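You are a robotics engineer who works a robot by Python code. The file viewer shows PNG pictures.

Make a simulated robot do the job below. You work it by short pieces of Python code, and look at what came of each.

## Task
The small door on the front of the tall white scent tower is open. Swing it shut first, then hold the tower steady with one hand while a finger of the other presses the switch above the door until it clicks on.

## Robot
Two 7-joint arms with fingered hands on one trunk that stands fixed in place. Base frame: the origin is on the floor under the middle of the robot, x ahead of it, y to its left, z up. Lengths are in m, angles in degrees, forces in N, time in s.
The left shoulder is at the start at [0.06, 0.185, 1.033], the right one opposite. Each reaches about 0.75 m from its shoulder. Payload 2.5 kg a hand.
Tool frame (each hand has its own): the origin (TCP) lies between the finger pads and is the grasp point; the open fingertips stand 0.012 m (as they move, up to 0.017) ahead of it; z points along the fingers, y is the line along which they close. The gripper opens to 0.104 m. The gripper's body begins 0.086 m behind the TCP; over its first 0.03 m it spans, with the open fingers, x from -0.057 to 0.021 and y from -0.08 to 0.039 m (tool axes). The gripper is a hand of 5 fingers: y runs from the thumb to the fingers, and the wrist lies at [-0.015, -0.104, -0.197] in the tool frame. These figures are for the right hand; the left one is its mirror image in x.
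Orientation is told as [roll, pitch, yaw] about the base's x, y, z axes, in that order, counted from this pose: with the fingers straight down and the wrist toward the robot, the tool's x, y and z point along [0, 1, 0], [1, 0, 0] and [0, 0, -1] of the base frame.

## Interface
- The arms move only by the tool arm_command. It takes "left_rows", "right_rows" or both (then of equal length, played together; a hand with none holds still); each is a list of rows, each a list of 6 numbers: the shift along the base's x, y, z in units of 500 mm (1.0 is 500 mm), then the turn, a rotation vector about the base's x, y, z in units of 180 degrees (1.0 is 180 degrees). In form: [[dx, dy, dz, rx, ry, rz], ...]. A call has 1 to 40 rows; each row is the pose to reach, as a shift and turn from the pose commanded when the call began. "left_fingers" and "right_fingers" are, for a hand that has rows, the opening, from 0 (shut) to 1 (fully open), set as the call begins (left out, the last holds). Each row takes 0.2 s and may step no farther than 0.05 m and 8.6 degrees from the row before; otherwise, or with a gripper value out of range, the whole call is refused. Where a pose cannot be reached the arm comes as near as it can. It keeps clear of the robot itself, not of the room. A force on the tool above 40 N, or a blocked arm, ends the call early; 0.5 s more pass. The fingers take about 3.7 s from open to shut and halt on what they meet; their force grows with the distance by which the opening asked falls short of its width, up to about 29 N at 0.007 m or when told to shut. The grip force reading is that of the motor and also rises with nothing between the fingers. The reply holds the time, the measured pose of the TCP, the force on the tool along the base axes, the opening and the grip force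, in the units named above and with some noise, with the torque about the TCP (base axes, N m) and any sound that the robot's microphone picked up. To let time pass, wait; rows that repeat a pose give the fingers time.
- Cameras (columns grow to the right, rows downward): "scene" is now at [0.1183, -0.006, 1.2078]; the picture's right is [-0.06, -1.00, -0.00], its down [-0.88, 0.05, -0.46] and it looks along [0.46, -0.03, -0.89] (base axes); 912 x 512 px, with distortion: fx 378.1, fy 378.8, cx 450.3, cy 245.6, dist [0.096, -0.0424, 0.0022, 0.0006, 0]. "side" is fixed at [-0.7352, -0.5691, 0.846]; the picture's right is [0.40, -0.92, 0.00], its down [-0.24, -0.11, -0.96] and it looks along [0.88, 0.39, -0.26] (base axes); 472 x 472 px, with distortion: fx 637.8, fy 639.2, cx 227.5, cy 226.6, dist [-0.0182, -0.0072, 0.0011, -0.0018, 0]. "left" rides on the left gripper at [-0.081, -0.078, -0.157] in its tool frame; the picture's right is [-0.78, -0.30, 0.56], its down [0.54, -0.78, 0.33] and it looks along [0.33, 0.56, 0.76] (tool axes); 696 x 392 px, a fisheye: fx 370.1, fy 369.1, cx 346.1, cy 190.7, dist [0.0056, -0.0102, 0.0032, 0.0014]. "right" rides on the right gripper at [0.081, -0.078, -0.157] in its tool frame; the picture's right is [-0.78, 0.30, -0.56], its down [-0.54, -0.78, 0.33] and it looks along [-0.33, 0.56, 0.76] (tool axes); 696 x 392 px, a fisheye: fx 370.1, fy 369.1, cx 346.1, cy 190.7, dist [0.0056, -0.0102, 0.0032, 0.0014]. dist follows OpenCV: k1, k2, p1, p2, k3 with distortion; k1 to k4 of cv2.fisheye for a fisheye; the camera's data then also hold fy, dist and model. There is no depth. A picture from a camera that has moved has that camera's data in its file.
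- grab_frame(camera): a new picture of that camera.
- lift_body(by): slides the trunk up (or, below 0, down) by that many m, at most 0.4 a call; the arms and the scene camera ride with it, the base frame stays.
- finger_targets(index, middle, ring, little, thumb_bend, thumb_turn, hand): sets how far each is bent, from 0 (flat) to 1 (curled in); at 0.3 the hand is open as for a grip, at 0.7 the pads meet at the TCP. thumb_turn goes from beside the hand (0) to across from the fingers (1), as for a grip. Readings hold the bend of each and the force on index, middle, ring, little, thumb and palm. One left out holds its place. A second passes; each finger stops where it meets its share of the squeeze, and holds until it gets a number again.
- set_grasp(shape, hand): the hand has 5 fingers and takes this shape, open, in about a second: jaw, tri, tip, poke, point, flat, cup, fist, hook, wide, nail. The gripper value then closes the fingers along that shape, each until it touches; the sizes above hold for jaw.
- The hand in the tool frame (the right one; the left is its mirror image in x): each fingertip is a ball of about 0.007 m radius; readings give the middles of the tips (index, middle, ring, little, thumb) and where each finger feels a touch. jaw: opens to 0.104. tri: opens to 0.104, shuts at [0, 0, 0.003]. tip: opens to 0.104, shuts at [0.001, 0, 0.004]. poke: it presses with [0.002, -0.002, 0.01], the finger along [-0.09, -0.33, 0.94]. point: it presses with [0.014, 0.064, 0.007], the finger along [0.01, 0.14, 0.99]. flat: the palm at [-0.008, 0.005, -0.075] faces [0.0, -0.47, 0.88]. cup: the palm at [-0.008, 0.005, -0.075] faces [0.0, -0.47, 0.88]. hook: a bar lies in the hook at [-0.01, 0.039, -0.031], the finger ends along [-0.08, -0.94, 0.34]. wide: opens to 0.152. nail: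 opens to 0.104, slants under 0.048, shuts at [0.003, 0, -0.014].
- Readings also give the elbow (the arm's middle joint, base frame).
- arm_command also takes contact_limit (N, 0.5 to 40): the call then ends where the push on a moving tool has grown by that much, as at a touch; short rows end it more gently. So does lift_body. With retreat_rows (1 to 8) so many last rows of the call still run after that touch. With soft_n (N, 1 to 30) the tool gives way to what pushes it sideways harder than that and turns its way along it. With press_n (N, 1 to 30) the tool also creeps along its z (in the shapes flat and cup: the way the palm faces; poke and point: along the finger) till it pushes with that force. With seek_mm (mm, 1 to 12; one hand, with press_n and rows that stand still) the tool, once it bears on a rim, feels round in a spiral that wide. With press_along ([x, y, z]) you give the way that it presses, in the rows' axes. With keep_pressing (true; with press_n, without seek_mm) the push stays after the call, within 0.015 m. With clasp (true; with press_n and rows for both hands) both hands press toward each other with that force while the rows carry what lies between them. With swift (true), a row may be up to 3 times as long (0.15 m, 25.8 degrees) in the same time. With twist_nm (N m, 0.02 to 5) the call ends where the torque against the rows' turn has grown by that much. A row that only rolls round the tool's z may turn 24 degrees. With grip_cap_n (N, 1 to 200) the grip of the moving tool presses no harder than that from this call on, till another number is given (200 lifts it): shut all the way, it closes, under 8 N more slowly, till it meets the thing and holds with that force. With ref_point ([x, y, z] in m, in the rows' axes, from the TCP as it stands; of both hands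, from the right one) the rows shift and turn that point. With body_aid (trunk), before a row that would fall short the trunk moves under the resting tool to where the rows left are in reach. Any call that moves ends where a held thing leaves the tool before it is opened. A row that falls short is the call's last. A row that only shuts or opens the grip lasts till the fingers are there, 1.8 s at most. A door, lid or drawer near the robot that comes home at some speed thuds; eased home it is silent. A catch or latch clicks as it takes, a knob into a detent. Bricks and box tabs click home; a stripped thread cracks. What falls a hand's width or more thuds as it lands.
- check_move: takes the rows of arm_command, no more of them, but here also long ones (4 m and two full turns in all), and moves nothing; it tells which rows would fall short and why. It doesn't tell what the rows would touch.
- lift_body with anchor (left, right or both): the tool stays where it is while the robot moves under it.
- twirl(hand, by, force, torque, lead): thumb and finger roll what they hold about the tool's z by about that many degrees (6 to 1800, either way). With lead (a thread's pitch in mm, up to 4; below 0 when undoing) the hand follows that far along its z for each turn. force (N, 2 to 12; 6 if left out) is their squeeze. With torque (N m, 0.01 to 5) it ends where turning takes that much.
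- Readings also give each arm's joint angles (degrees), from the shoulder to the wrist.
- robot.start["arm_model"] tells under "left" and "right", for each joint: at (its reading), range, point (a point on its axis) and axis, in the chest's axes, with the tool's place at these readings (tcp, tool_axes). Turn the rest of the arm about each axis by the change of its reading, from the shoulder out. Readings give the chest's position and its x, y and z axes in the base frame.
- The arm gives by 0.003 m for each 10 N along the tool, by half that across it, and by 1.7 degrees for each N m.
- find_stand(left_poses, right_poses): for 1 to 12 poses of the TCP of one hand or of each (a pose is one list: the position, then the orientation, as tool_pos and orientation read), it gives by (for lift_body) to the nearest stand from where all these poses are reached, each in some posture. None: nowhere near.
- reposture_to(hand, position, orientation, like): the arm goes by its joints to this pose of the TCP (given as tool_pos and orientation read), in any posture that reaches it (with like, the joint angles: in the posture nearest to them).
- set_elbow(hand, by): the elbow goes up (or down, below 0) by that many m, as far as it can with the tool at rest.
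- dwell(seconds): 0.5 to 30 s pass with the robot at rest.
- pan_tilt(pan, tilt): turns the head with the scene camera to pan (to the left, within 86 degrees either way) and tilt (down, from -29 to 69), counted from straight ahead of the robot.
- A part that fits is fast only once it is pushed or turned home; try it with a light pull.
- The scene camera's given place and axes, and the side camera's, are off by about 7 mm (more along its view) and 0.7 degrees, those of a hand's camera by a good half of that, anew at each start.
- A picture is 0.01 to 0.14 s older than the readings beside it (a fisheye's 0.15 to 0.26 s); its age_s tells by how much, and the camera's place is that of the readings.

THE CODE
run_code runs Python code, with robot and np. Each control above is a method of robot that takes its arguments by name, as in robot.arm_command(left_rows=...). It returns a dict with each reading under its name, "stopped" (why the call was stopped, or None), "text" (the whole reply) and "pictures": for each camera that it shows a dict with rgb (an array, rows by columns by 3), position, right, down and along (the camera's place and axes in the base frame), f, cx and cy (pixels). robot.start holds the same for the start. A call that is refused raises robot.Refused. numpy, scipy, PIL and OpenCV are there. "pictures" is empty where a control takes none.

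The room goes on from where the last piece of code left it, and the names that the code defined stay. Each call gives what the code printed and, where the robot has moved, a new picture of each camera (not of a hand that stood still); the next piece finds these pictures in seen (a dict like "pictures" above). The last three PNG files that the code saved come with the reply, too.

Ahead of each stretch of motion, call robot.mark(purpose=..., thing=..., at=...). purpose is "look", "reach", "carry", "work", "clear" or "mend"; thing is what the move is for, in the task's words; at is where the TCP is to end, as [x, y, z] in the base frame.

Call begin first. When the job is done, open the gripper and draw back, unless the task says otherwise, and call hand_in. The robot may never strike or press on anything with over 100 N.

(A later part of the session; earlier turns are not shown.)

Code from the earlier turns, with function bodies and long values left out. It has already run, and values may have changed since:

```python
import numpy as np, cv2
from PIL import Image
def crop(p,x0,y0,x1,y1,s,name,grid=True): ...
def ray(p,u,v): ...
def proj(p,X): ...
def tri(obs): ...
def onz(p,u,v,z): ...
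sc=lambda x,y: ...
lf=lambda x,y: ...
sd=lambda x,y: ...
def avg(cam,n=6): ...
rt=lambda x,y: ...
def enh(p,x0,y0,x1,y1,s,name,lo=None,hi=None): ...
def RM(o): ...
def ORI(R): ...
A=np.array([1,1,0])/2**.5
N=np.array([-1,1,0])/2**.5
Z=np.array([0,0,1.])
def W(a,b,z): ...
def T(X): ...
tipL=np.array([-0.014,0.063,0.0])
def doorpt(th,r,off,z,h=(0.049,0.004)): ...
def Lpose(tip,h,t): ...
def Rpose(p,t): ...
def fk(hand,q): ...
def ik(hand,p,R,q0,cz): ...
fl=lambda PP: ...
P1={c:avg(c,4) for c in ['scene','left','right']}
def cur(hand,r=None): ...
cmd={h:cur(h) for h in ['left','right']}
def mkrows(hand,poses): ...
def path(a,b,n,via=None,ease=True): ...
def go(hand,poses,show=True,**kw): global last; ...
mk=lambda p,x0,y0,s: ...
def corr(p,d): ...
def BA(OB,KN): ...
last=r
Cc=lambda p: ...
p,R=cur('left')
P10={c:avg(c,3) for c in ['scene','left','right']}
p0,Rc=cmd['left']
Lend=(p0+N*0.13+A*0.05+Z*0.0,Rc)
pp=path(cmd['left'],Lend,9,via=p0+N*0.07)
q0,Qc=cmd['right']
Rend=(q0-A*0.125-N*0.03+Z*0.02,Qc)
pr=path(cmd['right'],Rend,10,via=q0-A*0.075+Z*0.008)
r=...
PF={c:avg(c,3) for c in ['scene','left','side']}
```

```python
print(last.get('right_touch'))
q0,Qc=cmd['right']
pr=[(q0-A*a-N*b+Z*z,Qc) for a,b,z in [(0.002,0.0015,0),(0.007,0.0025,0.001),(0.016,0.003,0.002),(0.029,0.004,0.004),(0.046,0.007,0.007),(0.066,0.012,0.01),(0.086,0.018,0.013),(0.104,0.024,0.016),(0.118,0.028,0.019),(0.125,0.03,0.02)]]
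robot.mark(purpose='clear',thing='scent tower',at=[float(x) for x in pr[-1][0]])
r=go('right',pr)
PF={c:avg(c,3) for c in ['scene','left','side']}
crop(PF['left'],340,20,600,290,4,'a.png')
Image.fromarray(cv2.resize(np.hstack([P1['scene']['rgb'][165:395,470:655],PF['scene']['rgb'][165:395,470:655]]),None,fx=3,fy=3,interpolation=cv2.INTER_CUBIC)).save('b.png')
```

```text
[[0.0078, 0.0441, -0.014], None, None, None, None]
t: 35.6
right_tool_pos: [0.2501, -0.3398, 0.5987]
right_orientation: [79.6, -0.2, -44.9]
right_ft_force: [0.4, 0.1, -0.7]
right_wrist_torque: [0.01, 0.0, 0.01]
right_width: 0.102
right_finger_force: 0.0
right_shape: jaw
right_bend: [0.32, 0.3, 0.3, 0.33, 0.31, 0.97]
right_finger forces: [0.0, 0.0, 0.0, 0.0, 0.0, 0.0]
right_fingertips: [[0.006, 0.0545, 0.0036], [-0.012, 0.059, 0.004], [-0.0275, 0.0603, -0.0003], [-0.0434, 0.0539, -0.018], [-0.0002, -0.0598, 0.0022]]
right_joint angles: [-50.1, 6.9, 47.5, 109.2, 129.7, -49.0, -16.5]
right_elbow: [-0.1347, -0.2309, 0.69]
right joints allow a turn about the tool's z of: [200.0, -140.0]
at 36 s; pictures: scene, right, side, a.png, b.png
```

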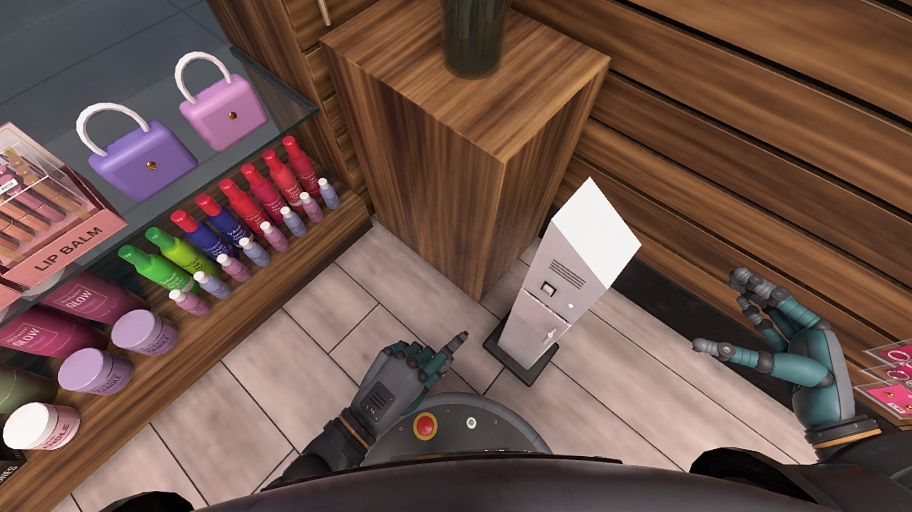

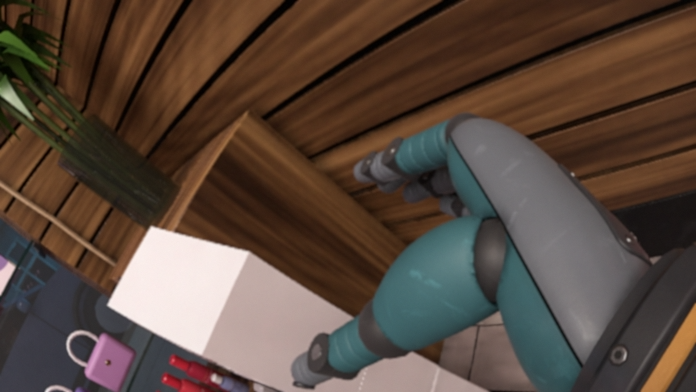

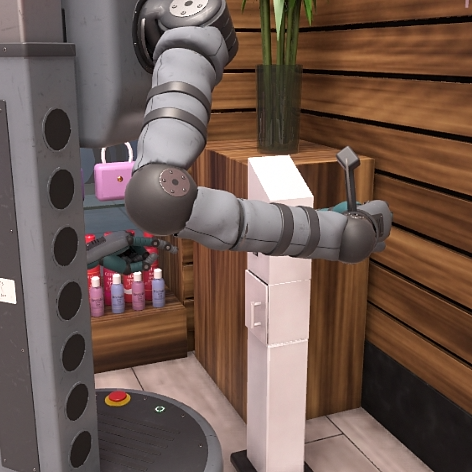

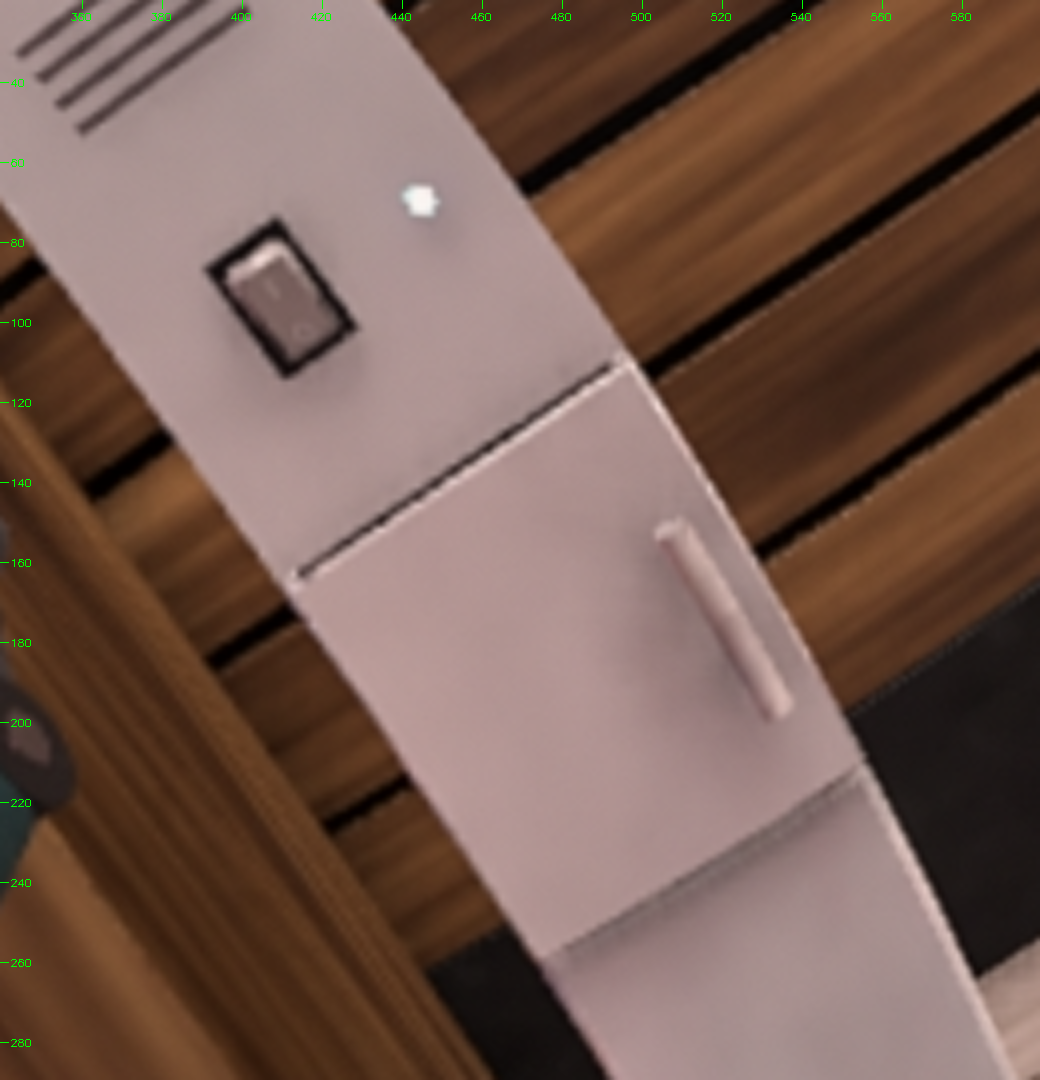

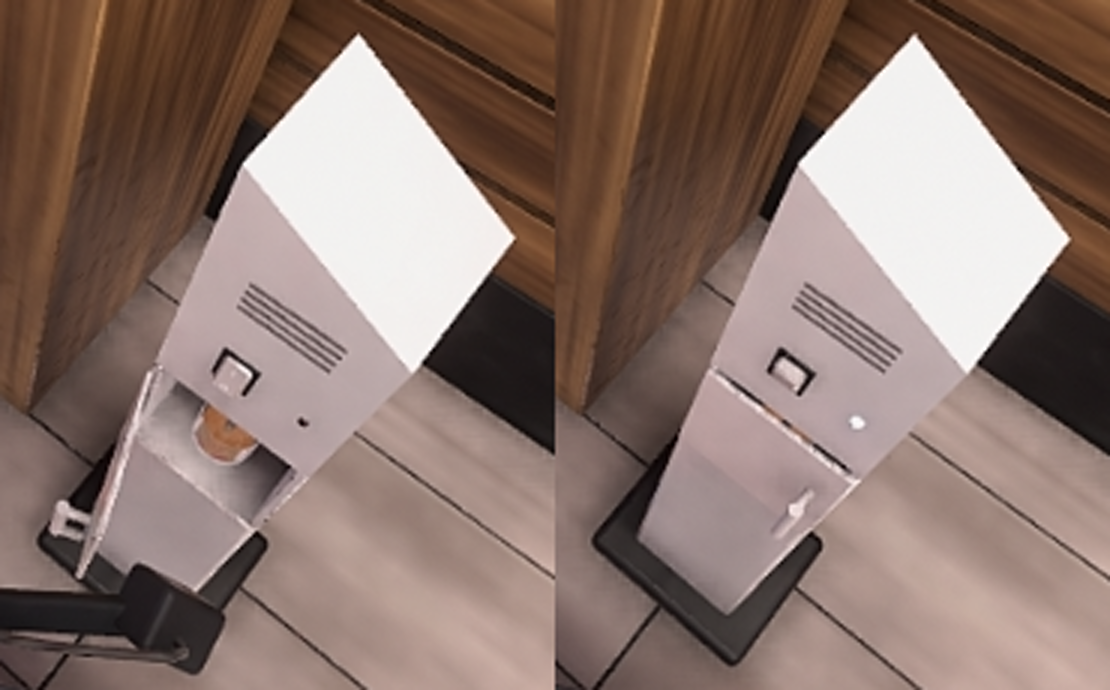

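```python
robot.mark(purpose='clear',thing='switch above the door',at=[float(x) for x in cmd['left'][0]])
r=robot.set_grasp(shape='jaw',hand='left');last=r
print(r['stopped'],r['left_width'],r['left_finger forces'],r['right_finger forces'],r.get('heard'))
```

```text
None 0.0974 [0.0, 0.0, 0.1, 0.0, 0.1, 0.1] [0.0, 0.0, 0.0, 0.0, 0.0, 0.1] None
at 37 s; pictures: scene, side
```

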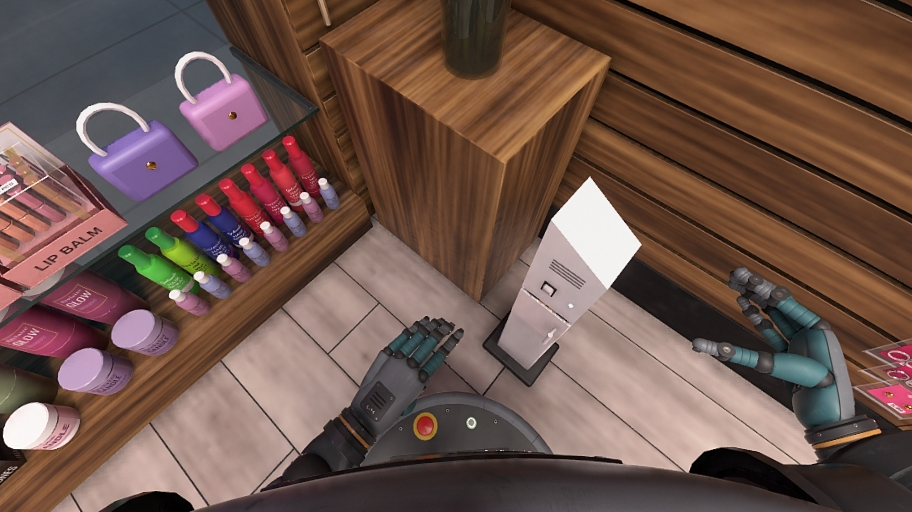

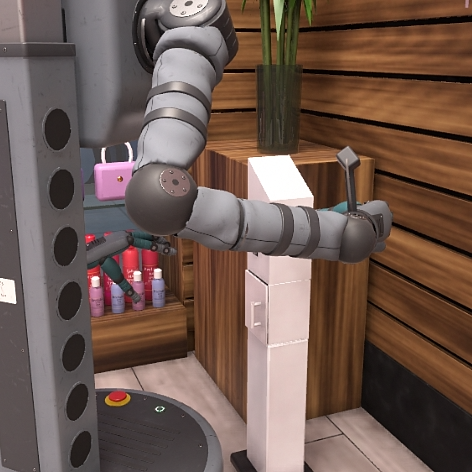

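Request:
hand_in()

```text
Handed in.
```

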